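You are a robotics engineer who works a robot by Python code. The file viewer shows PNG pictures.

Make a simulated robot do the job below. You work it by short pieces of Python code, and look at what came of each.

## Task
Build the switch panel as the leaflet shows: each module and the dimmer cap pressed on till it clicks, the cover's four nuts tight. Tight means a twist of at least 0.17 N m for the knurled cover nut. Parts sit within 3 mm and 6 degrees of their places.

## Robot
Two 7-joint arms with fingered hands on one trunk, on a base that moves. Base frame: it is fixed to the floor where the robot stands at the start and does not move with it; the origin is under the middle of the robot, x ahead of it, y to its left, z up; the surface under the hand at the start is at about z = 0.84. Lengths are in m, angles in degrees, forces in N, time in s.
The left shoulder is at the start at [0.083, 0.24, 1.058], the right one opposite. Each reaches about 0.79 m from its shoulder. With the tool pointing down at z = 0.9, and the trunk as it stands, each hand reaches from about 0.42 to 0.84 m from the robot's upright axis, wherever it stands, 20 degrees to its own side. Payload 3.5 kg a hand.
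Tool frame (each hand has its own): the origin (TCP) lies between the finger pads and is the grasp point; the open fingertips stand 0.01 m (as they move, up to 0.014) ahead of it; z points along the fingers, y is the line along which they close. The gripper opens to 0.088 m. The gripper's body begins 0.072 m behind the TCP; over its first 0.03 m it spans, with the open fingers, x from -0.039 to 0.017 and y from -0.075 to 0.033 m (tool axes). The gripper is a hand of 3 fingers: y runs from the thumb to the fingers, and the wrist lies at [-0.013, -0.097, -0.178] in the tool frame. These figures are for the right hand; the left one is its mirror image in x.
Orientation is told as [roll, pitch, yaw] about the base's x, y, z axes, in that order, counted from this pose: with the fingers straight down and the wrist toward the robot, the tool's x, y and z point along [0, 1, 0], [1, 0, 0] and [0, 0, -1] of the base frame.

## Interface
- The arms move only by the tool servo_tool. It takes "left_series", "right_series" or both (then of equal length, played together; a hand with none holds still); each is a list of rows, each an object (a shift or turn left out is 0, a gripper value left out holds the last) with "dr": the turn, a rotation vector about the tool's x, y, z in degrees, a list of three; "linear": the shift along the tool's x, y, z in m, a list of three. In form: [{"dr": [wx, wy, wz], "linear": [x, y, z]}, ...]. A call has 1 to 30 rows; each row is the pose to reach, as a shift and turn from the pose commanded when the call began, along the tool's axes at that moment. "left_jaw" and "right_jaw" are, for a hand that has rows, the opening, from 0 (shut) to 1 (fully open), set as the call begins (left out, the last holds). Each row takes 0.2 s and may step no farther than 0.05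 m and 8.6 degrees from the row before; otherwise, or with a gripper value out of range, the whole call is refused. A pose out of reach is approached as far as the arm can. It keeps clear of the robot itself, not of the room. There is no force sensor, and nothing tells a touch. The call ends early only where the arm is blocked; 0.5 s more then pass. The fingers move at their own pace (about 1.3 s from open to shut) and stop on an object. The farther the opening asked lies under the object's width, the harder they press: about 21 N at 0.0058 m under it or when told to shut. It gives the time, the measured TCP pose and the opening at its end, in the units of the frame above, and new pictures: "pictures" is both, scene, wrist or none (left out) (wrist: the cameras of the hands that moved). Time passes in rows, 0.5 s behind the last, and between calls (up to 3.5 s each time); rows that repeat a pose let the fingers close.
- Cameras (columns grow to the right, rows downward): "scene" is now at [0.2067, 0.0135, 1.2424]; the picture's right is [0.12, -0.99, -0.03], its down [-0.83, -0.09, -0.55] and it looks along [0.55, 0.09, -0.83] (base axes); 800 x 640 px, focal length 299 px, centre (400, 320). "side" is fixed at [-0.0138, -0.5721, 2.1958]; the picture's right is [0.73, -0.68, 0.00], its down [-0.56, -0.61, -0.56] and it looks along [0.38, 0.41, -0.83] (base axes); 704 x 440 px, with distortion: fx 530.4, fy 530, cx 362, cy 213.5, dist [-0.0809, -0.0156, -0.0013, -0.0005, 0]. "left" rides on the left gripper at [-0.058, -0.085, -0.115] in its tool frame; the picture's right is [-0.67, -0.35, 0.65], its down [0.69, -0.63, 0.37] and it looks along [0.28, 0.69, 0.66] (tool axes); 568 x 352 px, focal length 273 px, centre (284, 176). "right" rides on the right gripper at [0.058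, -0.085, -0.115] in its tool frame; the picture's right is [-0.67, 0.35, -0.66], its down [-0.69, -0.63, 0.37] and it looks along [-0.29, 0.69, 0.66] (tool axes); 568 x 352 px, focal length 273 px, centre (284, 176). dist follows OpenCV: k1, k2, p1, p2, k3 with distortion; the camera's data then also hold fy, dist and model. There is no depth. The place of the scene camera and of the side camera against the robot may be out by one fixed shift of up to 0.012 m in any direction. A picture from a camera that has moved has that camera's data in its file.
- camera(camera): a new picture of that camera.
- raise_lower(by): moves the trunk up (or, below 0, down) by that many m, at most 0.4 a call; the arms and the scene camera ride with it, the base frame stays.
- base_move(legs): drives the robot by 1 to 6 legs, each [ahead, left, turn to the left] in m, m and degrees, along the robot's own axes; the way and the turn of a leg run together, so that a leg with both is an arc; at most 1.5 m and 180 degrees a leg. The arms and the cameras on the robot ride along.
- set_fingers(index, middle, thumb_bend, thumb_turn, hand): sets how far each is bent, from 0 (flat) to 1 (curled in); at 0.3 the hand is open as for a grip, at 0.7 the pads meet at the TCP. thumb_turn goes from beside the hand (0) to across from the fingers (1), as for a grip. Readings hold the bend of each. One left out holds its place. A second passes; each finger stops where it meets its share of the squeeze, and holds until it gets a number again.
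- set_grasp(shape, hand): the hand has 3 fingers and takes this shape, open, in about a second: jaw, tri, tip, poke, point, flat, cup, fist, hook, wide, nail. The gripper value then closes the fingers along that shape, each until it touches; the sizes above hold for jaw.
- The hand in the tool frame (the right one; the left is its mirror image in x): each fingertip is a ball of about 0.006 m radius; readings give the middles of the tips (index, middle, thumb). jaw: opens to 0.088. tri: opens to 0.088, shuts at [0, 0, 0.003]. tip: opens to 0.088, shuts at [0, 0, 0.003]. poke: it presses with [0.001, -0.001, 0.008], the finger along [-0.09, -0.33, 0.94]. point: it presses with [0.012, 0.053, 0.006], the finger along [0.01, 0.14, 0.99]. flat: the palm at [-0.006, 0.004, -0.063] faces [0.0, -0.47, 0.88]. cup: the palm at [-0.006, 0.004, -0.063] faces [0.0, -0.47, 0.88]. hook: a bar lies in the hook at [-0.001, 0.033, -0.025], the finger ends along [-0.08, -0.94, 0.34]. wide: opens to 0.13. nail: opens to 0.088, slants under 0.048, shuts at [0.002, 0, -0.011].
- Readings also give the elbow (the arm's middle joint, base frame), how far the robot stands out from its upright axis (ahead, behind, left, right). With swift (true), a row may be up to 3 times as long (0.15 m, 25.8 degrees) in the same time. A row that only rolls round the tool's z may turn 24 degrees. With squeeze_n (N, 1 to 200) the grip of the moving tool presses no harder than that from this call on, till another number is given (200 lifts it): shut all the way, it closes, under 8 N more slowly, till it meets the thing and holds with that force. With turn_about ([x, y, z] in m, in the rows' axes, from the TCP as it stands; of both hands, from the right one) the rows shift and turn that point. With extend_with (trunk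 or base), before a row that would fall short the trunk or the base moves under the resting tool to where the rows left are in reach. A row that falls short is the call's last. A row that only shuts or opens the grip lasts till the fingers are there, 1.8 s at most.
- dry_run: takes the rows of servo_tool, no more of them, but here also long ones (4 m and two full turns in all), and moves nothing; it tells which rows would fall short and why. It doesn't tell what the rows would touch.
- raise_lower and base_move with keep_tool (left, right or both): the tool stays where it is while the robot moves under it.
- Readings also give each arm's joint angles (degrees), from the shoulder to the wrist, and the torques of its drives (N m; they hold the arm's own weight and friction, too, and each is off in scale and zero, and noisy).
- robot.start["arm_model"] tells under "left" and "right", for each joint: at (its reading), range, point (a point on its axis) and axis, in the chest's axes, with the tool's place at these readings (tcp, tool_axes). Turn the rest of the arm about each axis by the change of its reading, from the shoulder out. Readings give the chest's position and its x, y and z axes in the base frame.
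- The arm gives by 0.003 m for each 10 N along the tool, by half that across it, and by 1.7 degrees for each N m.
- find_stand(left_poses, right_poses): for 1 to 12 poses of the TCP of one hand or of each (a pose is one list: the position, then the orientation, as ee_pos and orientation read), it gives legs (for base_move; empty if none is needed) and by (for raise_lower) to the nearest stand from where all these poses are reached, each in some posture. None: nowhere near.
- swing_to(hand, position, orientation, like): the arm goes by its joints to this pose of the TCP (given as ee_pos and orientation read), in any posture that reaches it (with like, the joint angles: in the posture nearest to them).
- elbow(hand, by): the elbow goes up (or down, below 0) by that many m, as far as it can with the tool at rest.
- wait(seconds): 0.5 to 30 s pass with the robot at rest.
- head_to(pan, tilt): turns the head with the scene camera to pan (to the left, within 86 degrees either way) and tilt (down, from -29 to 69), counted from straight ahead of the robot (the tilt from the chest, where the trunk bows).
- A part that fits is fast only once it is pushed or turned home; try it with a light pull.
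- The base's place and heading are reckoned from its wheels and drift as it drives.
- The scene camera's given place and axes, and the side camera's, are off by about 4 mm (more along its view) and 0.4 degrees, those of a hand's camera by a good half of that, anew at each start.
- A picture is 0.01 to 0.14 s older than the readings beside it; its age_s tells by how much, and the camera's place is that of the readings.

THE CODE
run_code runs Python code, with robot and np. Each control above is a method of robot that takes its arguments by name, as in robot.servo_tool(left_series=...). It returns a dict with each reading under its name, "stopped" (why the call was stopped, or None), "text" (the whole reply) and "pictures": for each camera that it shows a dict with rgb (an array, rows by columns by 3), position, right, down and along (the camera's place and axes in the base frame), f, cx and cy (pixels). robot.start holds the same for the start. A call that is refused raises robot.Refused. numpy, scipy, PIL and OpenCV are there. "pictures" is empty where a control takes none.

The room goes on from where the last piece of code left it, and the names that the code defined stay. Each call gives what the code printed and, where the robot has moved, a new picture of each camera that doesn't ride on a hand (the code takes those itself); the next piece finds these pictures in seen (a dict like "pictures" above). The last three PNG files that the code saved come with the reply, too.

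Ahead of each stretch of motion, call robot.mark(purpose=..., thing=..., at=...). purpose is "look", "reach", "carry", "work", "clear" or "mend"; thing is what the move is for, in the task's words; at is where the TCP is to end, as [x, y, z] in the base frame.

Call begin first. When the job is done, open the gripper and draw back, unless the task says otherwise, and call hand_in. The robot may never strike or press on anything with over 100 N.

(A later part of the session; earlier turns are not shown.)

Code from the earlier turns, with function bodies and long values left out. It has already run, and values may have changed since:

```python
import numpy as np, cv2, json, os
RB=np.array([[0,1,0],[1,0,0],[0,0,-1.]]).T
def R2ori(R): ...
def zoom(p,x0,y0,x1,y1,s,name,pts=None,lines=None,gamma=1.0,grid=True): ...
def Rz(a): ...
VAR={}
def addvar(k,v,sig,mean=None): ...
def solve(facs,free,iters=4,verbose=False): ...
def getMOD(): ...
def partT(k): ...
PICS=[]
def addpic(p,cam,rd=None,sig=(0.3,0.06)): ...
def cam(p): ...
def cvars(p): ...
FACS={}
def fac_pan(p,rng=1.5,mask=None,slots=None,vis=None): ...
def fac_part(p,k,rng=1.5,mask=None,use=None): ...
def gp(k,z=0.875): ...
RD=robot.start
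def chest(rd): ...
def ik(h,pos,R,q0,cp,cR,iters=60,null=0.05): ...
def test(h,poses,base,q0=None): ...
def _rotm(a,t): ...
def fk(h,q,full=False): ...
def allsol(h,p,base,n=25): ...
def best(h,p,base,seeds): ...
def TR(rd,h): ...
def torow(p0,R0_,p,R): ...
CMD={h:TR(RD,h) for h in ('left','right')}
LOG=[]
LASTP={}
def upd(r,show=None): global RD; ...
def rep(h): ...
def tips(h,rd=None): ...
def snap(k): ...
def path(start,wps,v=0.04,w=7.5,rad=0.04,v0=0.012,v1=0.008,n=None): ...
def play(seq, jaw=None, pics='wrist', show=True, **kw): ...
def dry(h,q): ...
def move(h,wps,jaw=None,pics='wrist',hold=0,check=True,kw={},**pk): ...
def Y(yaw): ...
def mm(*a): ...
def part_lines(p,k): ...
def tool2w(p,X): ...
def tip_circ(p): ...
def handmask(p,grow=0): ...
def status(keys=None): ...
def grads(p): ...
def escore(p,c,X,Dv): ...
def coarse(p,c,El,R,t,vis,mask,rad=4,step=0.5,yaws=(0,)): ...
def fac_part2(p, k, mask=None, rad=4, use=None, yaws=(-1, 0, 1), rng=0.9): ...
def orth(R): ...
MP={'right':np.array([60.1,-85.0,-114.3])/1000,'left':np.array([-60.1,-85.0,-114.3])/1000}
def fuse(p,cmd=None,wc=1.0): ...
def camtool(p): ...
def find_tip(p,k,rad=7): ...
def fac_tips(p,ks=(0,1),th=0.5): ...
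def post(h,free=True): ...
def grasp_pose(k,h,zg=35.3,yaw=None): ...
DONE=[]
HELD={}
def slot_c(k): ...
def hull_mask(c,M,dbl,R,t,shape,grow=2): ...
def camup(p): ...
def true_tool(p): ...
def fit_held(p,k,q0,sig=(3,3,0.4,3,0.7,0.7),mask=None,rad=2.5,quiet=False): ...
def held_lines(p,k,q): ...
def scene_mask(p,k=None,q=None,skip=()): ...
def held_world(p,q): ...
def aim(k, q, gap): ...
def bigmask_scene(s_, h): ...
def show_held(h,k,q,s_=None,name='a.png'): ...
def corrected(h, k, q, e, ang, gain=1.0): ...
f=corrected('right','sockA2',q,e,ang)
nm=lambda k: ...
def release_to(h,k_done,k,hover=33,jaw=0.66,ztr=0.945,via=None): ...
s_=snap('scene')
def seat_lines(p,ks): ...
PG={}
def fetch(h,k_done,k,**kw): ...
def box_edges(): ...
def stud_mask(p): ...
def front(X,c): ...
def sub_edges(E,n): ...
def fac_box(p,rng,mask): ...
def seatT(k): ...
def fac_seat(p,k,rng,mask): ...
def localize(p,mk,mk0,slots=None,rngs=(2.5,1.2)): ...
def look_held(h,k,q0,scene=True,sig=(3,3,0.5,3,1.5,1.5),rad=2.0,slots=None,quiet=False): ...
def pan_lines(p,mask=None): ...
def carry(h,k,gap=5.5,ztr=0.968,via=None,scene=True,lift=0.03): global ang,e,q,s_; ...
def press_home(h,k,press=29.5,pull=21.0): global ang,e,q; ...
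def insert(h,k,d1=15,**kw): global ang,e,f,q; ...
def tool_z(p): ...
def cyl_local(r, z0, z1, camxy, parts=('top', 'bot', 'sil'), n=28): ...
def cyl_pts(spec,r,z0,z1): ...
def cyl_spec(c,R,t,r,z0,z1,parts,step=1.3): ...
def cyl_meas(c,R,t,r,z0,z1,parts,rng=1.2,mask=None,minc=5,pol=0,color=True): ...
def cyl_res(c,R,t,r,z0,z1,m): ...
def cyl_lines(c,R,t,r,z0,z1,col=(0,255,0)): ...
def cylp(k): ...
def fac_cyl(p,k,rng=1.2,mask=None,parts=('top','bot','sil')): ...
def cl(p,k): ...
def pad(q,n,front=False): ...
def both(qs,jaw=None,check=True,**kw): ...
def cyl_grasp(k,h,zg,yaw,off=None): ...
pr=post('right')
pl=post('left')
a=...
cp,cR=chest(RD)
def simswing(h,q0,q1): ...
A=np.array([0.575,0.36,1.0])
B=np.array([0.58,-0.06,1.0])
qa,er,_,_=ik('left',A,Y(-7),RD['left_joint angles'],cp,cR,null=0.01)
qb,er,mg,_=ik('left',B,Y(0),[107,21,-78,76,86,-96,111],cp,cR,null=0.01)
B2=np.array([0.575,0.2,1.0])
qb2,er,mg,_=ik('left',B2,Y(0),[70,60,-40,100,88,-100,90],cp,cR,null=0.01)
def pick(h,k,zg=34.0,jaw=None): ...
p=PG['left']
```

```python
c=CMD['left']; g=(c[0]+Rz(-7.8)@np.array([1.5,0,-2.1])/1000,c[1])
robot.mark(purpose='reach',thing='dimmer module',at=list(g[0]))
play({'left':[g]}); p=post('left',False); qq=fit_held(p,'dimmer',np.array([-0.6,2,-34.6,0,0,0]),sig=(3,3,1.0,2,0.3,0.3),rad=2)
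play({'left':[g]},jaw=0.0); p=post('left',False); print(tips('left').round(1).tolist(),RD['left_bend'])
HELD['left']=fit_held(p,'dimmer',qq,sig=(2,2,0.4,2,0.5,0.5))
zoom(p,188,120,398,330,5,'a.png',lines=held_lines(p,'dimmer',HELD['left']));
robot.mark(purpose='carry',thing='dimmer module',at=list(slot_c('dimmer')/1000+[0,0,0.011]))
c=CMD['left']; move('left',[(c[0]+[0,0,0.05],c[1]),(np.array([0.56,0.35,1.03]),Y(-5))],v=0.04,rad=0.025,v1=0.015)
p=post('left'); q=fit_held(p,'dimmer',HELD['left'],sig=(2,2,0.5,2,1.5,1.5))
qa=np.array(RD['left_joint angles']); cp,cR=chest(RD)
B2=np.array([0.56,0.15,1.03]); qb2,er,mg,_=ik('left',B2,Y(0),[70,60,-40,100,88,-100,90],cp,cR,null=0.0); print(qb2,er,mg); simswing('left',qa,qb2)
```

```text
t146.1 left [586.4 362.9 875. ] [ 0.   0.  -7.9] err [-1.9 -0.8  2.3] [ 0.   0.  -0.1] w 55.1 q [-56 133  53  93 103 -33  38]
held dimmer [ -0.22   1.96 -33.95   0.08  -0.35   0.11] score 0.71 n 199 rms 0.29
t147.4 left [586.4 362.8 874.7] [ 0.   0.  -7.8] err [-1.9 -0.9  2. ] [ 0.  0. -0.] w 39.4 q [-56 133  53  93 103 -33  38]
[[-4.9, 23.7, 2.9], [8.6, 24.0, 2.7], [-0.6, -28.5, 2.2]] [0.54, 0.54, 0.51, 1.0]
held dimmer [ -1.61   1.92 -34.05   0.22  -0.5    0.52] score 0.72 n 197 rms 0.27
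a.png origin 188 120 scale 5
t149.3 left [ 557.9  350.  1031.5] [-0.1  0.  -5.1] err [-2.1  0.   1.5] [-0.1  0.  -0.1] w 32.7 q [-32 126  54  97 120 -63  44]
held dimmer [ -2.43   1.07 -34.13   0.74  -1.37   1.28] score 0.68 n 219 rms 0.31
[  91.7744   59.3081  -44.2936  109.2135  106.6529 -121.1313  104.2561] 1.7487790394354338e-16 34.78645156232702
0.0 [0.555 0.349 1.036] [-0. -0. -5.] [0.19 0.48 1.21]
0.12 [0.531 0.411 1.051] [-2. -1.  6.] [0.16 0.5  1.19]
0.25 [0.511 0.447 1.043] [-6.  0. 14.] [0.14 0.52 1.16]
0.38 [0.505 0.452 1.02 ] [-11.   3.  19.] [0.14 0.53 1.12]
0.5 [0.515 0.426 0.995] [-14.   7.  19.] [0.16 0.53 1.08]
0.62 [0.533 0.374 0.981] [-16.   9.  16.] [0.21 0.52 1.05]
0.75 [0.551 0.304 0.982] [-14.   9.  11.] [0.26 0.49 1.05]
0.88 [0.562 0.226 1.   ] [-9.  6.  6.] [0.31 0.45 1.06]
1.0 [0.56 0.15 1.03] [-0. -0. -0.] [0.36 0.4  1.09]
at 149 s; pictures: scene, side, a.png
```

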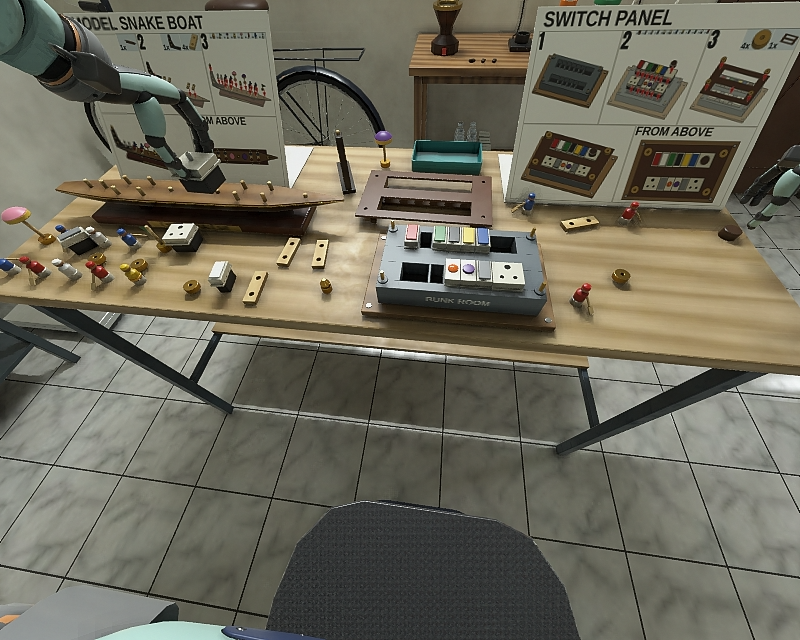

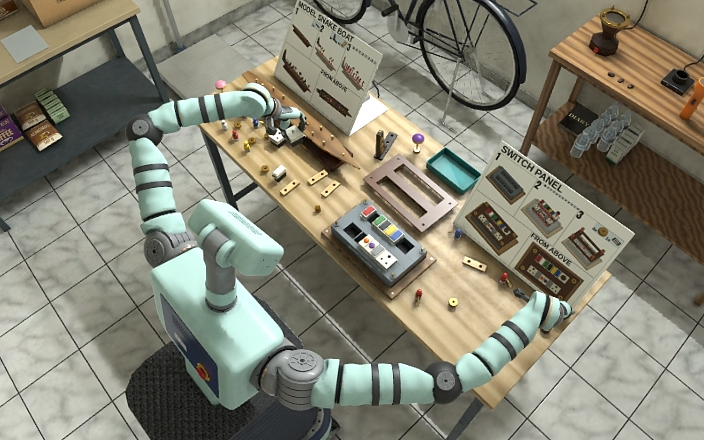

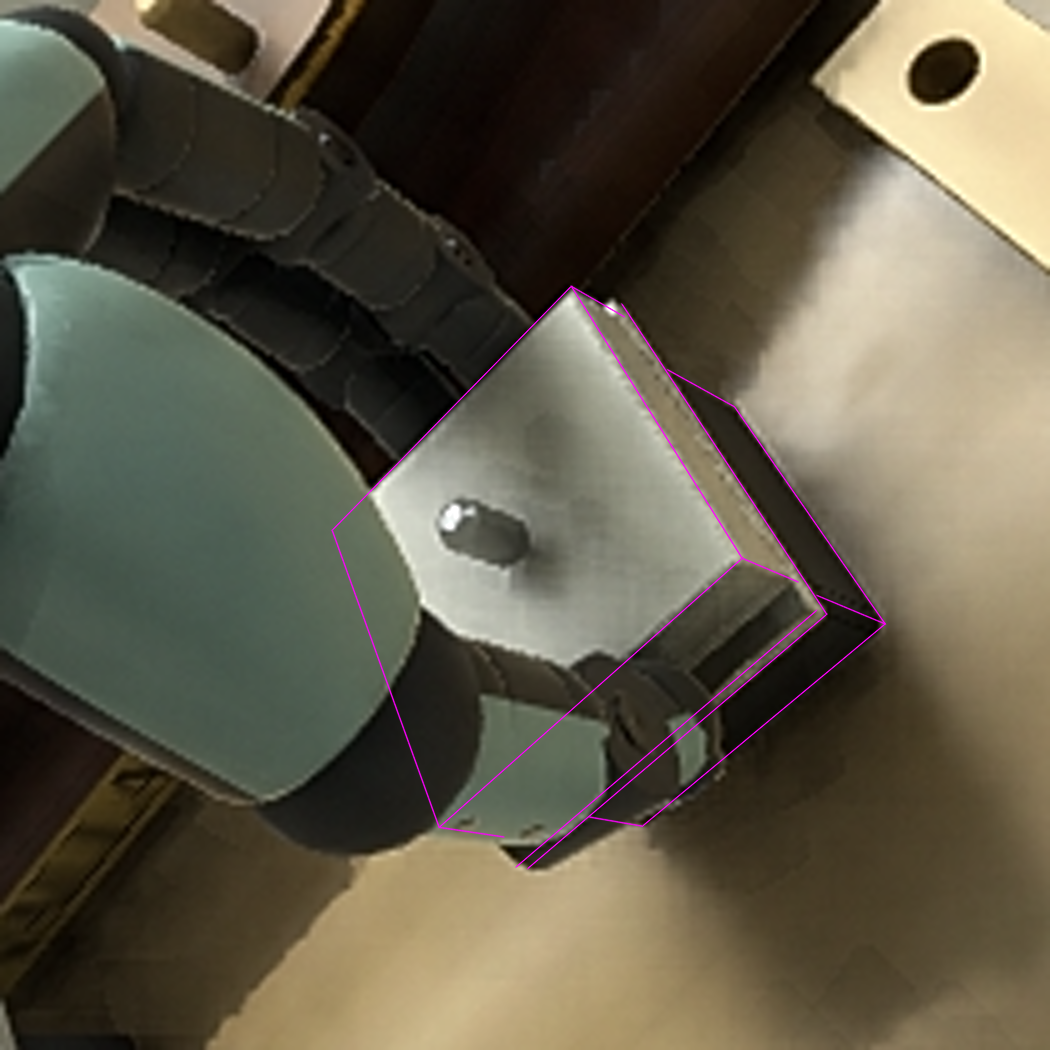

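```python
HELD['left']=q
r=robot.swing_to(hand='left',position=list(B2),orientation=[0,0,0],like=[86,55,-44,109,100,-118,104]); CMD['left']=(B2.copy(),Y(0)); upd(r,'left')
p=snap('left'); p=post('left'); q=fit_held(p,'dimmer',HELD['left'],sig=(2,2,0.5,2,1.0,1.0)); HELD['left']=q
Fs=localize(p,scene_mask(p,'dimmer',q),scene_mask(p,'dimmer',q,skip=DONE)); print(VAR['n%d'%p['_id']])
zoom(p,0,0,568,352,2.5,'b.png',lines=pan_lines(p,handmask(p)));
a=aim('dimmer',q,7)
move('left',[(np.r_[a[0][:2],0.975],a[1]),a],v=0.042,rad=0.035,v1=0.005)
p=post('left'); q,e,ang,s_=look_held('left','dimmer',HELD['left'],sig=(2,2,0.5,2,1.0,1.0))
sd=solve(list(FACS.values()),list(VAR),iters=2); status(['cal_left','cal_right','pan','zt'])
q,e,ang,s_=look_held('left','dimmer',HELD['left'],sig=(2,2,0.5,2,1.0,1.0)); show_held('left','dimmer',q,s_)
```

```text
Traceback (most recent call last):
  File "code60", line 3, in <module>
    r=robot.swing_to(hand='left',position=list(B2),orientation=[0,0,0],like=[86,55,-44,109,100,-118,104]); CMD['left']=(B2.copy(),Y(0)); upd(r,'left')
Refused: it found no way there; nothing moved
at 149 s; pictures: scene, side
```

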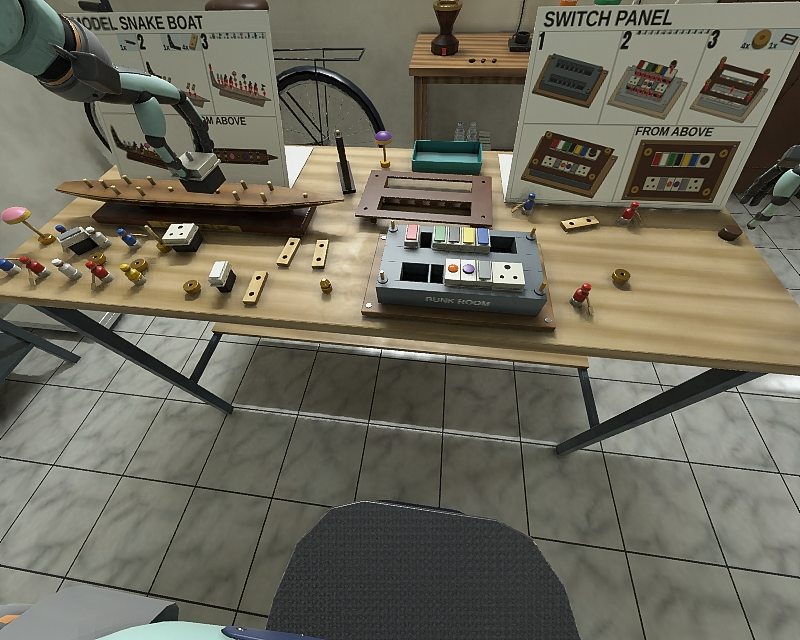

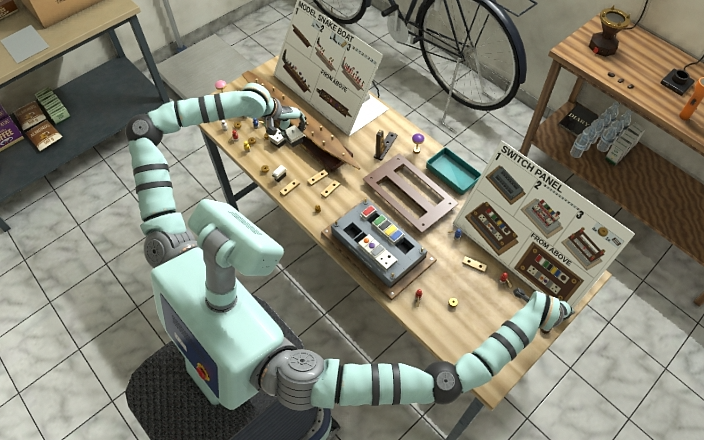

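```python
res=[]
for x in (0.52,0.56):
  for y in (0.2,0.25,0.3):
    for z in (1.02,1.06):
      for yaw in (0,15):
        for seed in ([60,70,-30,105,95,-100,80],[90,75,-50,108,105,-100,85],[110,85,-70,108,110,-85,75]):
            qb,er,mg,el=ik('left',np.array([x,y,z]),Y(yaw),seed,cp,cR,null=0.0,iters=20)
            if er>1e-4: continue
            zs=[];ti=[];ys=[]
            for t in np.linspace(0,1,11):
                P_,Rt=fk('left',qa+(qb-qa)*t); X=cR@P_+cp; zs.append(X[2]); ys.append(X[1]); ti.append(np.degrees(np.arccos(-(cR@Rt)[2,2])))
            res.append((round(min(z,1.036)-min(zs),3),round(max(ti),1),round(max(ys),2),x,y,z,yaw,qb.round(0).tolist(),round(mg),el.round(2).tolist()))
res.sort(key=lambda r:r[1])
for r in res[:14]: print(r)
```

```text
code61:12: RuntimeWarning: invalid value encountered in arccos
  P_,Rt=fk('left',qa+(qb-qa)*t); X=cR@P_+cp; zs.append(X[2]); ys.append(X[1]); ti.append(np.degrees(np.arccos(-(cR@Rt)[2,2])))
(np.float64(0.029), np.float64(nan), np.float64(0.43), 0.52, 0.2, 1.02, 0, [83.0, 70.0, -37.0, 120.0, 110.0, -119.0, 103.0], 24, [0.31, 0.45, 1.09])
(np.float64(0.022), np.float64(nan), np.float64(0.42), 0.52, 0.2, 1.02, 0, [94.0, 77.0, -53.0, 121.0, 108.0, -106.0, 99.0], 23, [0.3, 0.46, 1.13])
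(np.float64(0.019), np.float64(nan), np.float64(0.42), 0.52, 0.2, 1.02, 0, [112.0, 82.0, -75.0, 121.0, 106.0, -92.0, 96.0], 23, [0.28, 0.46, 1.18])
(np.float64(0.038), np.float64(nan), np.float64(0.43), 0.52, 0.2, 1.02, 15, [91.0, 69.0, -46.0, 120.0, 115.0, -129.0, 126.0], 24, [0.32, 0.44, 1.11])
(np.float64(0.033), np.float64(nan), np.float64(0.43), 0.52, 0.2, 1.02, 15, [101.0, 74.0, -60.0, 121.0, 111.0, -116.0, 121.0], 23, [0.31, 0.45, 1.15])
(np.float64(0.03), np.float64(nan), np.float64(0.42), 0.52, 0.2, 1.02, 15, [117.0, 78.0, -80.0, 121.0, 109.0, -103.0, 117.0], 23, [0.29, 0.44, 1.19])
(np.float64(0.017), np.float64(nan), np.float64(0.43), 0.52, 0.2, 1.06, 0, [90.0, 71.0, -38.0, 117.0, 117.0, -123.0, 104.0], 27, [0.32, 0.45, 1.11])
(np.float64(0.011), np.float64(nan), np.float64(0.42), 0.52, 0.2, 1.06, 0, [100.0, 77.0, -52.0, 117.0, 114.0, -110.0, 99.0], 27, [0.3, 0.46, 1.15])
(np.float64(0.008), np.float64(nan), np.float64(0.42), 0.52, 0.2, 1.06, 0, [116.0, 81.0, -74.0, 118.0, 113.0, -96.0, 94.0], 26, [0.28, 0.46, 1.19])
(np.float64(0.026), np.float64(nan), np.float64(0.43), 0.52, 0.2, 1.06, 15, [98.0, 70.0, -47.0, 116.0, 121.0, -132.0, 126.0], 28, [0.32, 0.44, 1.13])
(np.float64(0.021), np.float64(nan), np.float64(0.43), 0.52, 0.2, 1.06, 15, [107.0, 74.0, -60.0, 117.0, 118.0, -120.0, 120.0], 27, [0.31, 0.44, 1.17])
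(np.float64(0.02), np.float64(nan), np.float64(0.42), 0.52, 0.2, 1.06, 15, [122.0, 78.0, -79.0, 117.0, 115.0, -107.0, 115.0], 27, [0.29, 0.44, 1.21])
(np.float64(0.017), np.float64(nan), np.float64(0.43), 0.52, 0.25, 1.02, 0, [75.0, 77.0, -30.0, 120.0, 109.0, -113.0, 93.0], 24, [0.28, 0.48, 1.08])
(np.float64(0.012), np.float64(nan), np.float64(0.42), 0.52, 0.25, 1.02, 0, [88.0, 85.0, -48.0, 120.0, 107.0, -99.0, 89.0], 24, [0.26, 0.49, 1.13])
at 149 s; pictures: none, as the robot has not moved
```

```python
B2=np.array([0.55,0.22,1.035]); qb2,er,mg,_=ik('left',B2,Y(-3),[98,82,-58,112,106,-95,84],cp,cR,null=0.0); print(qb2,er,mg); simswing('left',qa,qb2)
r=robot.swing_to(hand='left',position=list(B2),orientation=[0,0,-3],like=[float(x) for x in qb2]); CMD['left']=(B2.copy(),Y(-3)); upd(r,'left')
p=snap('left'); p=post('left'); q=fit_held(p,'dimmer',HELD['left'],sig=(2,2,0.5,2,1.0,1.0)); HELD['left']=q
Fs=localize(p,scene_mask(p,'dimmer',q),scene_mask(p,'dimmer',q,skip=DONE)); print(VAR['n%d'%p['_id']])
zoom(p,0,0,568,352,2.5,'b.png',lines=pan_lines(p,handmask(p)));
a=aim('dimmer',q,16)
move('left',[(np.r_[a[0][:2],0.98],a[1]),a],v=0.045,rad=0.035,v1=0.005)
p=post('left'); q,e,ang,s_=look_held('left','dimmer',HELD['left'],sig=(2,2,0.5,2,1.0,1.0))
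sd=solve(list(FACS.values()),list(VAR),iters=2); status(['cal_left','cal_right','pan','zt'])
q,e,ang,s_=look_held('left','dimmer',HELD['left'],sig=(2,2,0.5,2,1.0,1.0)); show_held('left','dimmer',q,s_)
```

```text
[ 99.2028  79.2861 -58.8069 112.8909 107.3538 -96.5802  85.2606] 3.128260717719161e-16 31.10910847831576
0.0 [0.555 0.349 1.036] [-0. -0. -5.] [0.19 0.48 1.21]
0.12 [0.537 0.397 1.052] [-0. -2.  3.] [0.16 0.49 1.2 ]
0.25 [0.522 0.426 1.053] [-3. -2.  9.] [0.14 0.51 1.18]
0.38 [0.516 0.433 1.04 ] [-7. -1. 12.] [0.14 0.52 1.16]
0.5 [0.52  0.417 1.025] [-10.   1.  13.] [0.15 0.53 1.13]
0.62 [0.531 0.38  1.013] [-12.   2.  11.] [0.18 0.52 1.11]
0.75 [0.543 0.328 1.011] [-11.   3.   7.] [0.22 0.51 1.11]
0.88 [0.55  0.272 1.019] [-7.  2.  2.] [0.26 0.49 1.12]
1.0 [0.55  0.22  1.035] [-0. -0. -3.] [0.29 0.46 1.15]
Traceback (most recent call last):
  File "code62", line 3, in <module>
    r=robot.swing_to(hand='left',position=list(B2),orientation=[0,0,-3],like=[float(x) for x in qb2]); CMD['left']=(B2.copy(),Y(-3)); upd(r,'left')
Refused: it found no way there; nothing moved
at 149 s; pictures: scene, side
```

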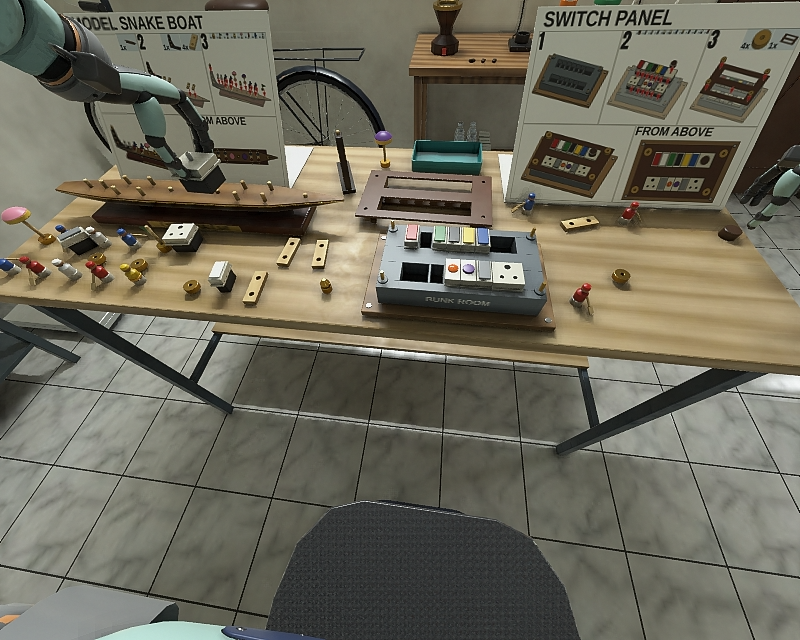

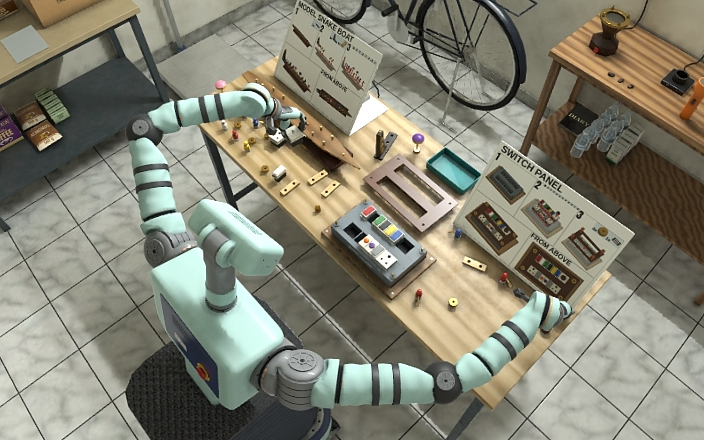

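```python
res=[]
for x in (0.48,0.52,0.56):
  for y in (0.22,0.28,0.34):
    for z in (1.03,1.07):
      for yaw in (-15,0):
        for seed in ([60,70,-30,105,95,-100,80],[90,75,-50,108,105,-100,85],[110,90,-70,108,110,-85,75],[60,95,-20,108,110,-85,55]):
            qb,er,mg,el=ik('left',np.array([x,y,z]),Y(yaw),seed,cp,cR,null=0.0,iters=20)
            if er>1e-4: continue
            zs=[];ti=[];ys=[]
            for t in np.linspace(0,1,11):
                P_,Rt=fk('left',qa+(qb-qa)*t); X=cR@P_+cp; zs.append(X[2]); ys.append(X[1]); ti.append(np.degrees(np.arccos(np.clip(-(cR@Rt)[2,2],-1,1))))
            res.append((float(round(min(z,1.036)-min(zs),3)),float(round(max(ti),1)),float(round(max(ys),2)),x,y,z,yaw,qb.round(0).tolist(),round(mg),el.round(2).tolist()))
res.sort(key=lambda r:r[1]); res=[r for r in res if r[7][0]>45]
for r in res[:8]: print(r)
tries=[([0.56,0.0,1.04],0,None)]+[(list(r[3:6]),r[6],r[7]) for r in res[:4]]
for pos,yaw,like in tries[1:]+tries[:1]:
    try:
        r=robot.swing_to(hand='left',position=pos,orientation=[0,0,yaw],**({'like':like} if like else {})); CMD['left']=(np.array(pos),Y(yaw)); upd(r,'left'); break
    except robot.Refused as ex: print(pos,like,ex)
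```

```text
(0.0, 1.4, 0.39, 0.48, 0.34, 1.03, 0, [47.0, 100.0, -8.0, 121.0, 114.0, -92.0, 71.0], 23, [0.17, 0.52, 1.13])
(0.0, 1.5, 0.4, 0.48, 0.34, 1.07, -15, [51.0, 98.0, -4.0, 113.0, 126.0, -96.0, 52.0], 31, [0.18, 0.52, 1.12])
(0.0, 1.5, 0.4, 0.48, 0.34, 1.07, 0, [66.0, 102.0, -21.0, 117.0, 121.0, -96.0, 71.0], 27, [0.17, 0.52, 1.15])
(0.0, 1.8, 0.4, 0.48, 0.34, 1.07, 0, [59.0, 98.0, -12.0, 117.0, 121.0, -102.0, 73.0], 27, [0.18, 0.52, 1.13])
(0.0, 2.1, 0.39, 0.48, 0.34, 1.03, 0, [56.0, 105.0, -20.0, 121.0, 114.0, -85.0, 69.0], 23, [0.16, 0.52, 1.15])
(0.0, 2.2, 0.39, 0.48, 0.34, 1.07, -15, [58.0, 104.0, -16.0, 114.0, 127.0, -87.0, 48.0], 30, [0.16, 0.52, 1.15])
(0.0, 2.3, 0.4, 0.48, 0.34, 1.07, 0, [82.0, 106.0, -40.0, 118.0, 120.0, -91.0, 69.0], 26, [0.16, 0.52, 1.16])
(0.001, 2.3, 0.43, 0.52, 0.34, 1.03, -15, [55.0, 88.0, -12.0, 110.0, 116.0, -96.0, 51.0], 34, [0.21, 0.52, 1.08])
t152.4 left [ 480.5  340.4 1029.5] [-0.2  0.4  0.1] err [ 0.5  0.4 -0.5] [-0.2  0.4  0.1] w 32.4 q [ 48 103 -10 121 115 -90  71]
at 152 s; pictures: scene, side
```

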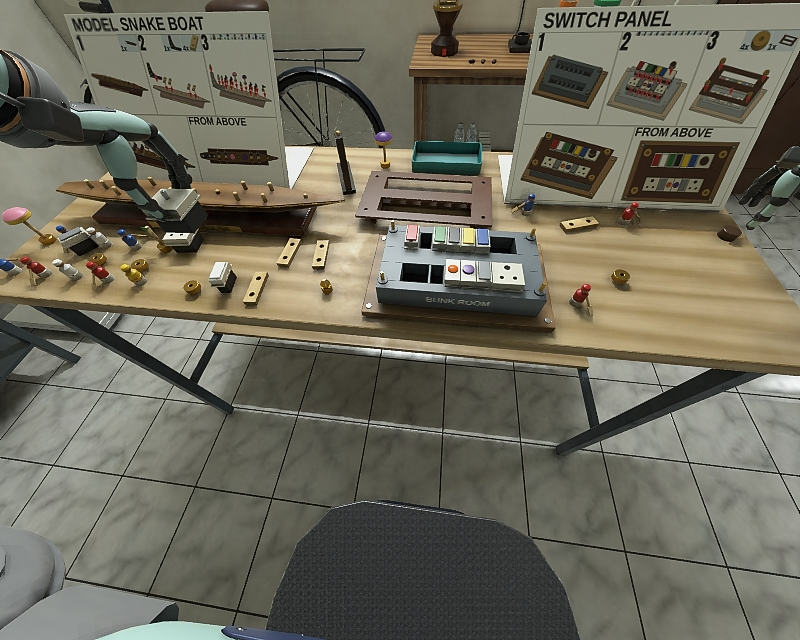

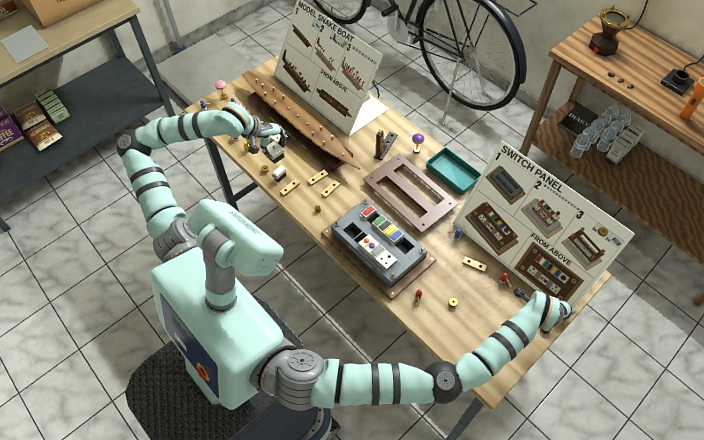

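```python
p=snap('left'); p=post('left'); q=fit_held(p,'dimmer',HELD['left'],sig=(2,2,0.5,2,1.0,1.0)); HELD['left']=q
a=aim('dimmer',q,16)
robot.mark(purpose='carry',thing='dimmer module',at=list(slot_c('dimmer')/1000+[0,0,0.011]))
move('left',[(np.r_[a[0][:2],0.985],a[1]),a],v=0.045,rad=0.035,v1=0.005)
p=post('left'); q,e,ang,s_=look_held('left','dimmer',HELD['left'],sig=(2,2,0.5,2,1.0,1.0))
sd=solve(list(FACS.values()),list(VAR),iters=2); status(['cal_left','cal_right','pan','zt'])
q,e,ang,s_=look_held('left','dimmer',HELD['left'],sig=(2,2,0.5,2,1.0,1.0)); show_held('left','dimmer',q,s_)
zoom(p,0,0,568,352,2.5,'b.png',lines=pan_lines(p,handmask(p)));
```

```text
held dimmer [ -2.38   1.1  -34.43   0.54  -1.55   1.33] score 0.79 n 228 rms 0.27
t155.8 left [589.8 -92.5 940.2] [ 1.6 -1.3 -0.4] err [-0.5 -0.  -2.1] [0.  0.  0.1] w 31.7 q [ 102   18  -61   78   84 -115  112]
dimmer held [ -2.26   1.15 -35.1    0.51  -2.3    1.62] foot-slot [-0.55  0.07 14.43] ang [-0.77  0.3   0.05] n [ 0.73  0.37  0.3   0.01  0.06 -0.04] npts [26, 99, 136, 196, 82]
cal_left [ 0.15  1.67 -4.12  0.06 -0.18  0.18] [0.41 0.4  0.51 0.09 0.09 0.08]
cal_right [-1.37  3.48  1.07  0.02  0.24  0.14] [0.18 0.18 0.45 0.03 0.03 0.03]
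pan [551.63 -21.45 891.88   0.04] [0.33 0.21 0.36 0.03]
zt [840.62] [0.37]
dimmer held [ -2.41   1.07 -35.12   0.44  -2.33   1.53] foot-slot [-0.54  0.07 14.45] ang [-0.82  0.22 -0.05] n [ 0.52  0.34  0.37  0.03  0.08 -0.05] npts [26, 85, 142, 200, 82]
a.png origin 208 140 scale 5
a.png origin 476 194 scale 12
b.png origin 0 0 scale 2.5
at 156 s; pictures: scene, side, a.png, b.png
```

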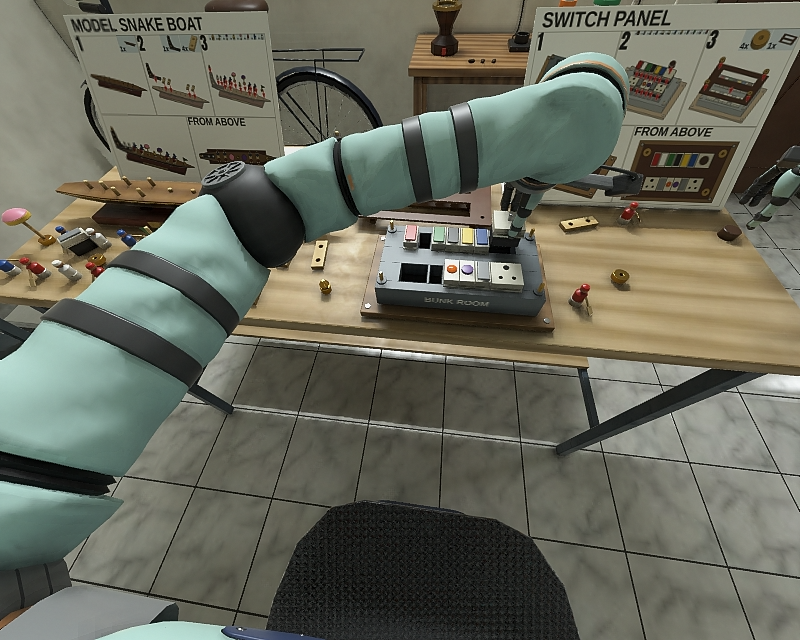

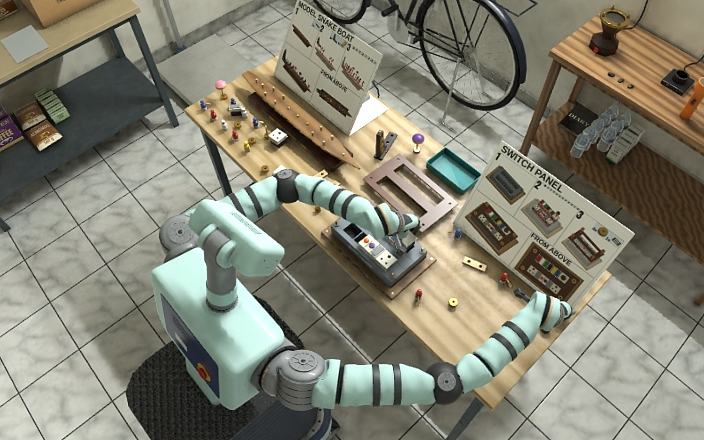

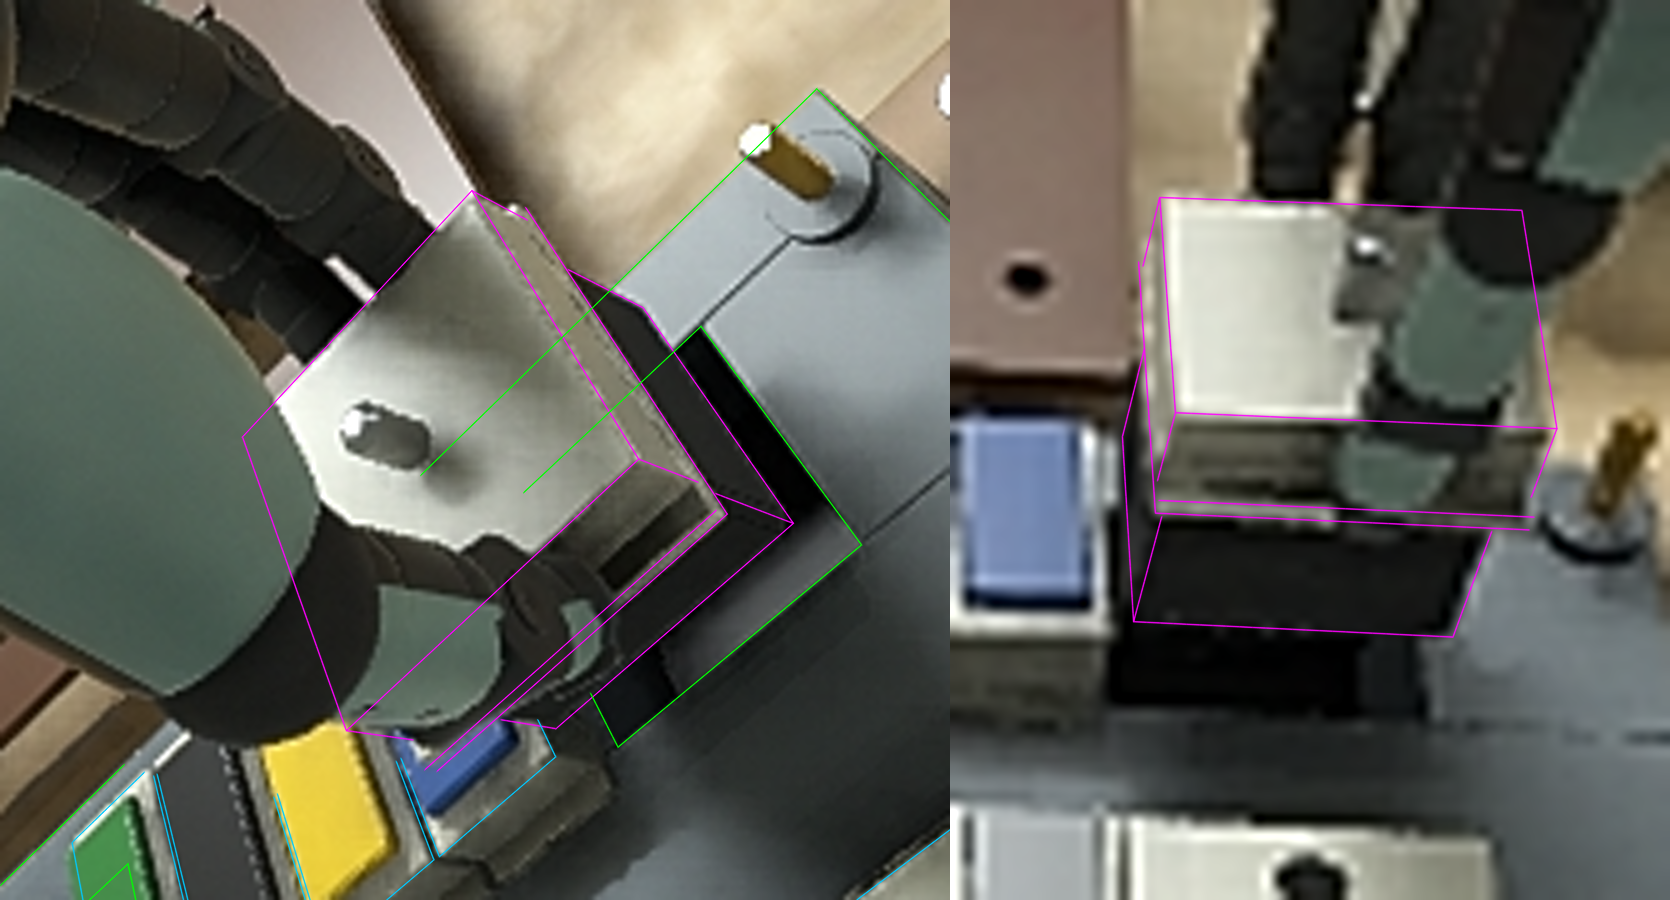

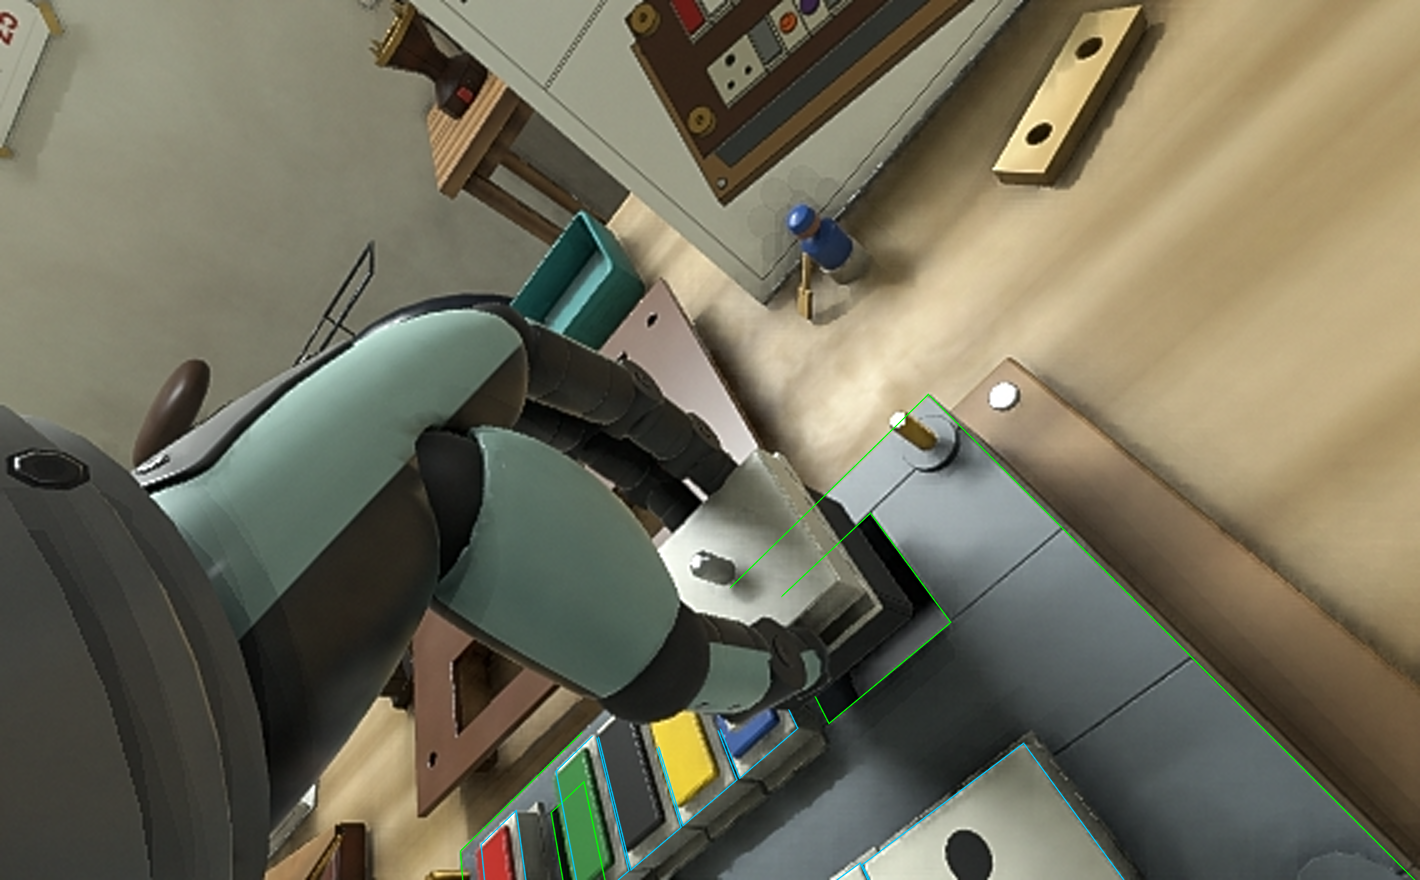

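```python
def insert(h,k,d1=15,**kw):
    global q,e,ang,f
    f=corrected(h,k,q,e,ang,gain=0.8); z0=e[2]; t0=np.array(RD[h+'_joint torques'])
    robot.mark(purpose='carry',thing=nm(k),at=list(f(23.5)[0]))
    play({h:[f(d) for d in ([-8.5] if z0>10 else [])+[-min(z0-0.5,3.4),-1,3,9,d1]]})
    p=post(h,False); print('torque change',(np.array(RD[h+'_joint torques'])-t0).round(1))
    q,e1,a1,_=look_held(h,k,q,scene=False,sig=(0.6,0.6,0.6,0.6,0.5,0.5),rad=0)
    if e1[2]>-d1+2.8: show_held(h,k,q); raise RuntimeError('catches')
    press_home(h,k,**kw)
insert('left','dimmer',press=31)
```

```text
t157.4 left [589.9 -93.2 914.3] [ 2.2 -1.5 -0.6] err [-0.8 -0.3  1.5] [-0.  -0.  -0.1] w 31.2 q [  99   17  -63   78   81 -112  112]
torque change [-2.   1.1 -1.1 -0.6 -0.1 -0.3 -0. ]
dimmer held [ -2.58   1.17 -35.35   0.74  -2.02   1.61] foot-slot [ -0.54  -0.09 -12.65] ang [0.09 0.01 0.18] n [ 0.16  0.13 -0.05  0.02  0.01 -0.01] npts [0, 85, 134, 124]
t159.1 left [590.4 -94.3 903.9] [ 2.2 -1.2 -0.6] err [-0.3 -1.4 -2.9] [-0.   0.3 -0.1] w 31.1 q [  98   17  -63   78   80 -112  111]
[[-4.5, 23.0, 2.8], [9.0, 22.8, 4.3], [-0.2, -26.9, 3.0]] torque change [ 2.9  1.5  1.4  0.2 -0.7 -0.2  0.1]
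dimmer held [ -2.65   1.03 -35.42   0.84  -1.8    1.54] foot-slot [ -0.1    0.07 -22.82] ang [0.33 0.25 0.28] n [-0.28  0.61  0.18 -0.    0.02  0.02] npts [0, 90, 138, 104]
a.png origin 208 140 scale 5
at 159 s; pictures: scene, side, a.png
```

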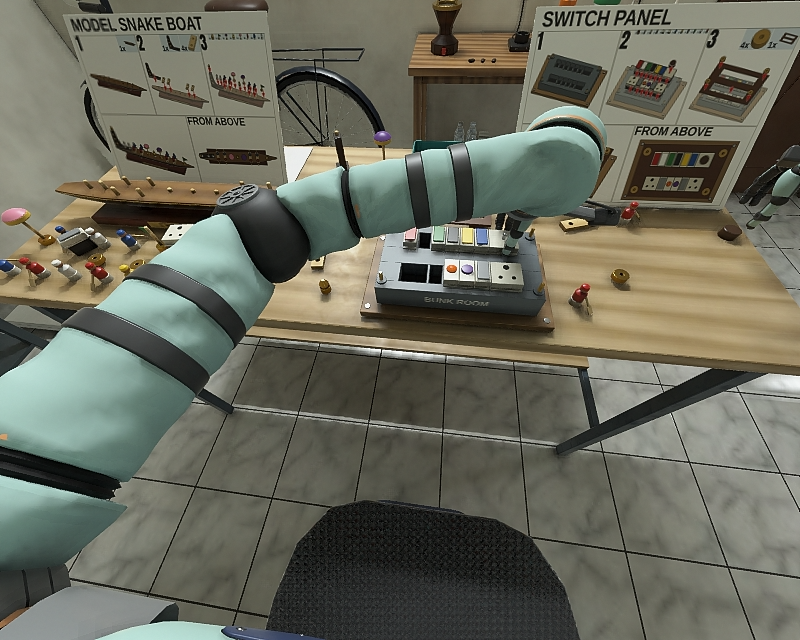

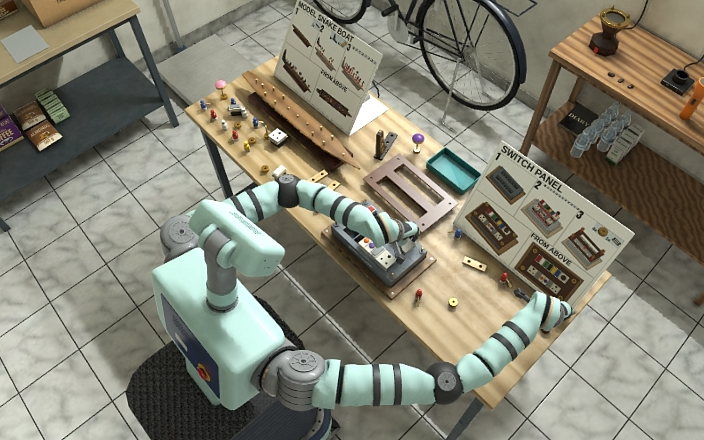

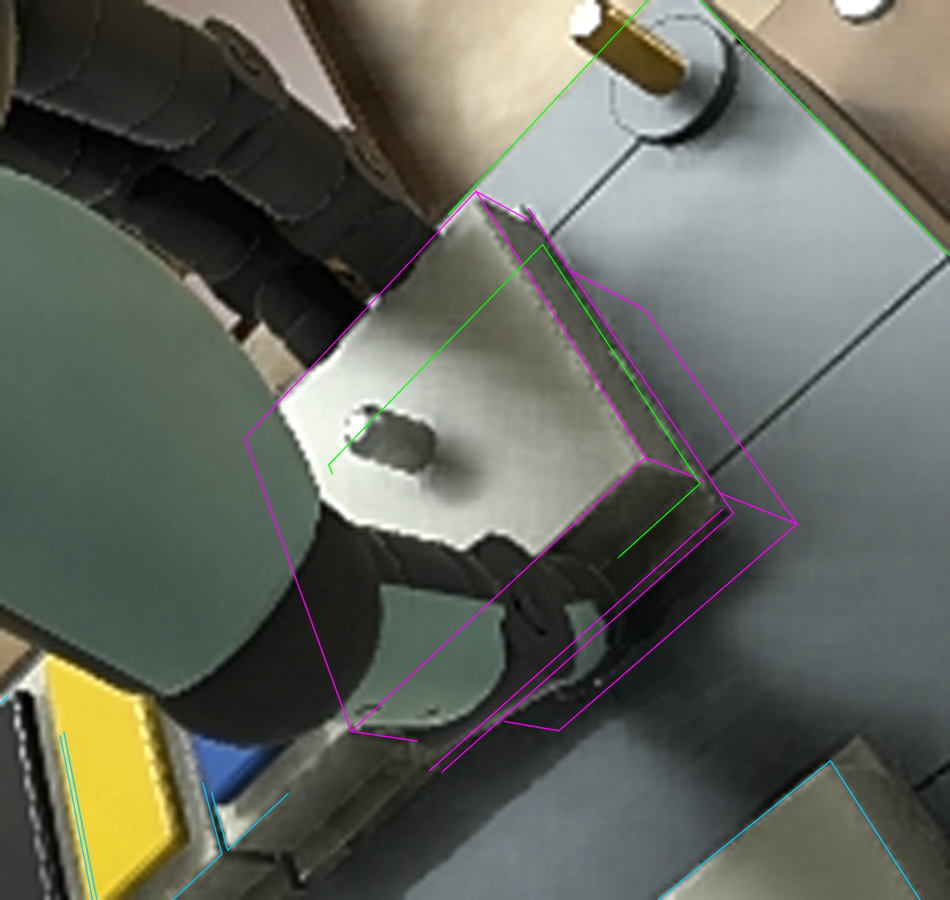

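```python
pdim=[PICS[83],PG['left'],pl]
Rm,tm=partT('dimmer'); tm=tm+[0,0,getMOD()['H']]; addvar('shaft',[3.,9.],[1,3]); addvar('shoff',[0,0],0.5)
for r_ in (3,1.5,1):
    Fs=[]
    for p_ in pdim:
        m=cyl_meas(cam(p_),Rm,tm+np.r_[VAR['shoff'],0],VAR['shaft'][0],0,VAR['shaft'][1],('far','bot','sil'),r_,pol=1)
        Fs.append(dict(vars=['shaft','shoff'],f=lambda p_=p_,m=m: cyl_res(cam(p_),Rm,tm+np.r_[VAR['shoff'],0],VAR['shaft'][0],0,VAR['shaft'][1],m),sig=0.6))
    solve(Fs,['shaft','shoff'])
print(VAR['shaft'],VAR['shoff'])
zoom(PG['left'],260,200,320,250,16,'c.png',lines=cyl_lines(cam(PG['left']),Rm,tm+np.r_[VAR['shoff'],0],VAR['shaft'][0],0,VAR['shaft'][1]));
for r_ in (1.5,1.0): F=fac_cyl(pr,'cap',r_,handmask(pr)); solve([F],['cap'])
print(VAR['cap'])
g=grasp_pose('sockB','left'); a=aim('sockB',np.array([-1,2,-34.5,0,0,0]),0); c=CMD['left']
gc=cyl_grasp('cap','right',12.3,-20)
t=dry('left',[(np.r_[c[0][:2],0.95],Y(0)),(np.r_[g[0][:2],0.95],g[1]),g,(np.r_[g[0][:2],0.968],g[1]),(np.r_[a[0][:2],0.968],a[1]),a]); print(t)
if t.startswith('every'):
    ql=[c,c]+path(c,[(np.r_[c[0][:2],0.952],Y(0)),(np.r_[g[0][:2],0.952],g[1]),(g[0]+[0,0,0.034],g[1])],v=0.047,rad=0.03)
    qr=path(CMD['right'],[gc],v=0.01,v0=0.005,v1=0.003)
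    qr=[CMD['right']]*(len(ql)-len(qr))+qr
    robot.mark(purpose='reach',thing='left socket module',at=list(g[0]))
    both({'left':ql,'right':qr},jaw={'left':0.64,'right':0.48}); DONE.append('dimmer')
    pl=post('left'); pr=post('right'); print(tips('right').round(1).tolist())
    q=fac_part2(pl,'sockB',handmask(pl),rad=4); fac_tips(pl,th=0.7)
    zoom(pl,200,150,420,330,5,'a.png',lines=part_lines(pl,'sockB')+tip_circ(pl),gamma=0.9);
    zoom(pr,190,150,340,300,6,'b.png',lines=cl(pr,'cap')+tip_circ(pr),gamma=0.8);
```

```text
[2.8627 9.0713] [-0.0412  0.0474]
c.png origin 260 200 scale 16
[ 704.7422 -516.3896]
every row is in reach
left fingertips at the last pose, as now bent (base frame): [[0.538, 0.041, 0.923], [0.538, 0.055, 0.922], [0.489, 0.046, 0.923]]
t165.0 left [591.  498.9 910.5] [0.  0.2 6.7] err [ 0.3 -1.   0.6] [-0.   0.2 -0.3] w 59.3 q [ 46  85 -22  85  96 -74  39]
t165.0 right [ 706.9 -514.2  853.5] [ -0.1   0.1 -19.9] err [0.3 0.7 0.6] [-0.1  0.1  0.1] w 41.5 q [ 75  63 -48  44  86 -65  36]
[[5.3, 27.1, 2.6], [-9.3, 27.1, 2.9], [-0.5, -27.4, 1.8]]
sockB score 0.75 alone [589.49 501.78 840.6    7.34] was [589.66 501.77   6.95] n 257 rms 0.27
tip 95 0 0.52 5.0 [ 1.75 -2.5 ]
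tip 95 1 0.56 5.2 [ 0.75 -1.  ]
a.png origin 200 150 scale 5
b.png origin 190 150 scale 6
at 165 s; pictures: scene, side, c.png, a.png, b.png
```

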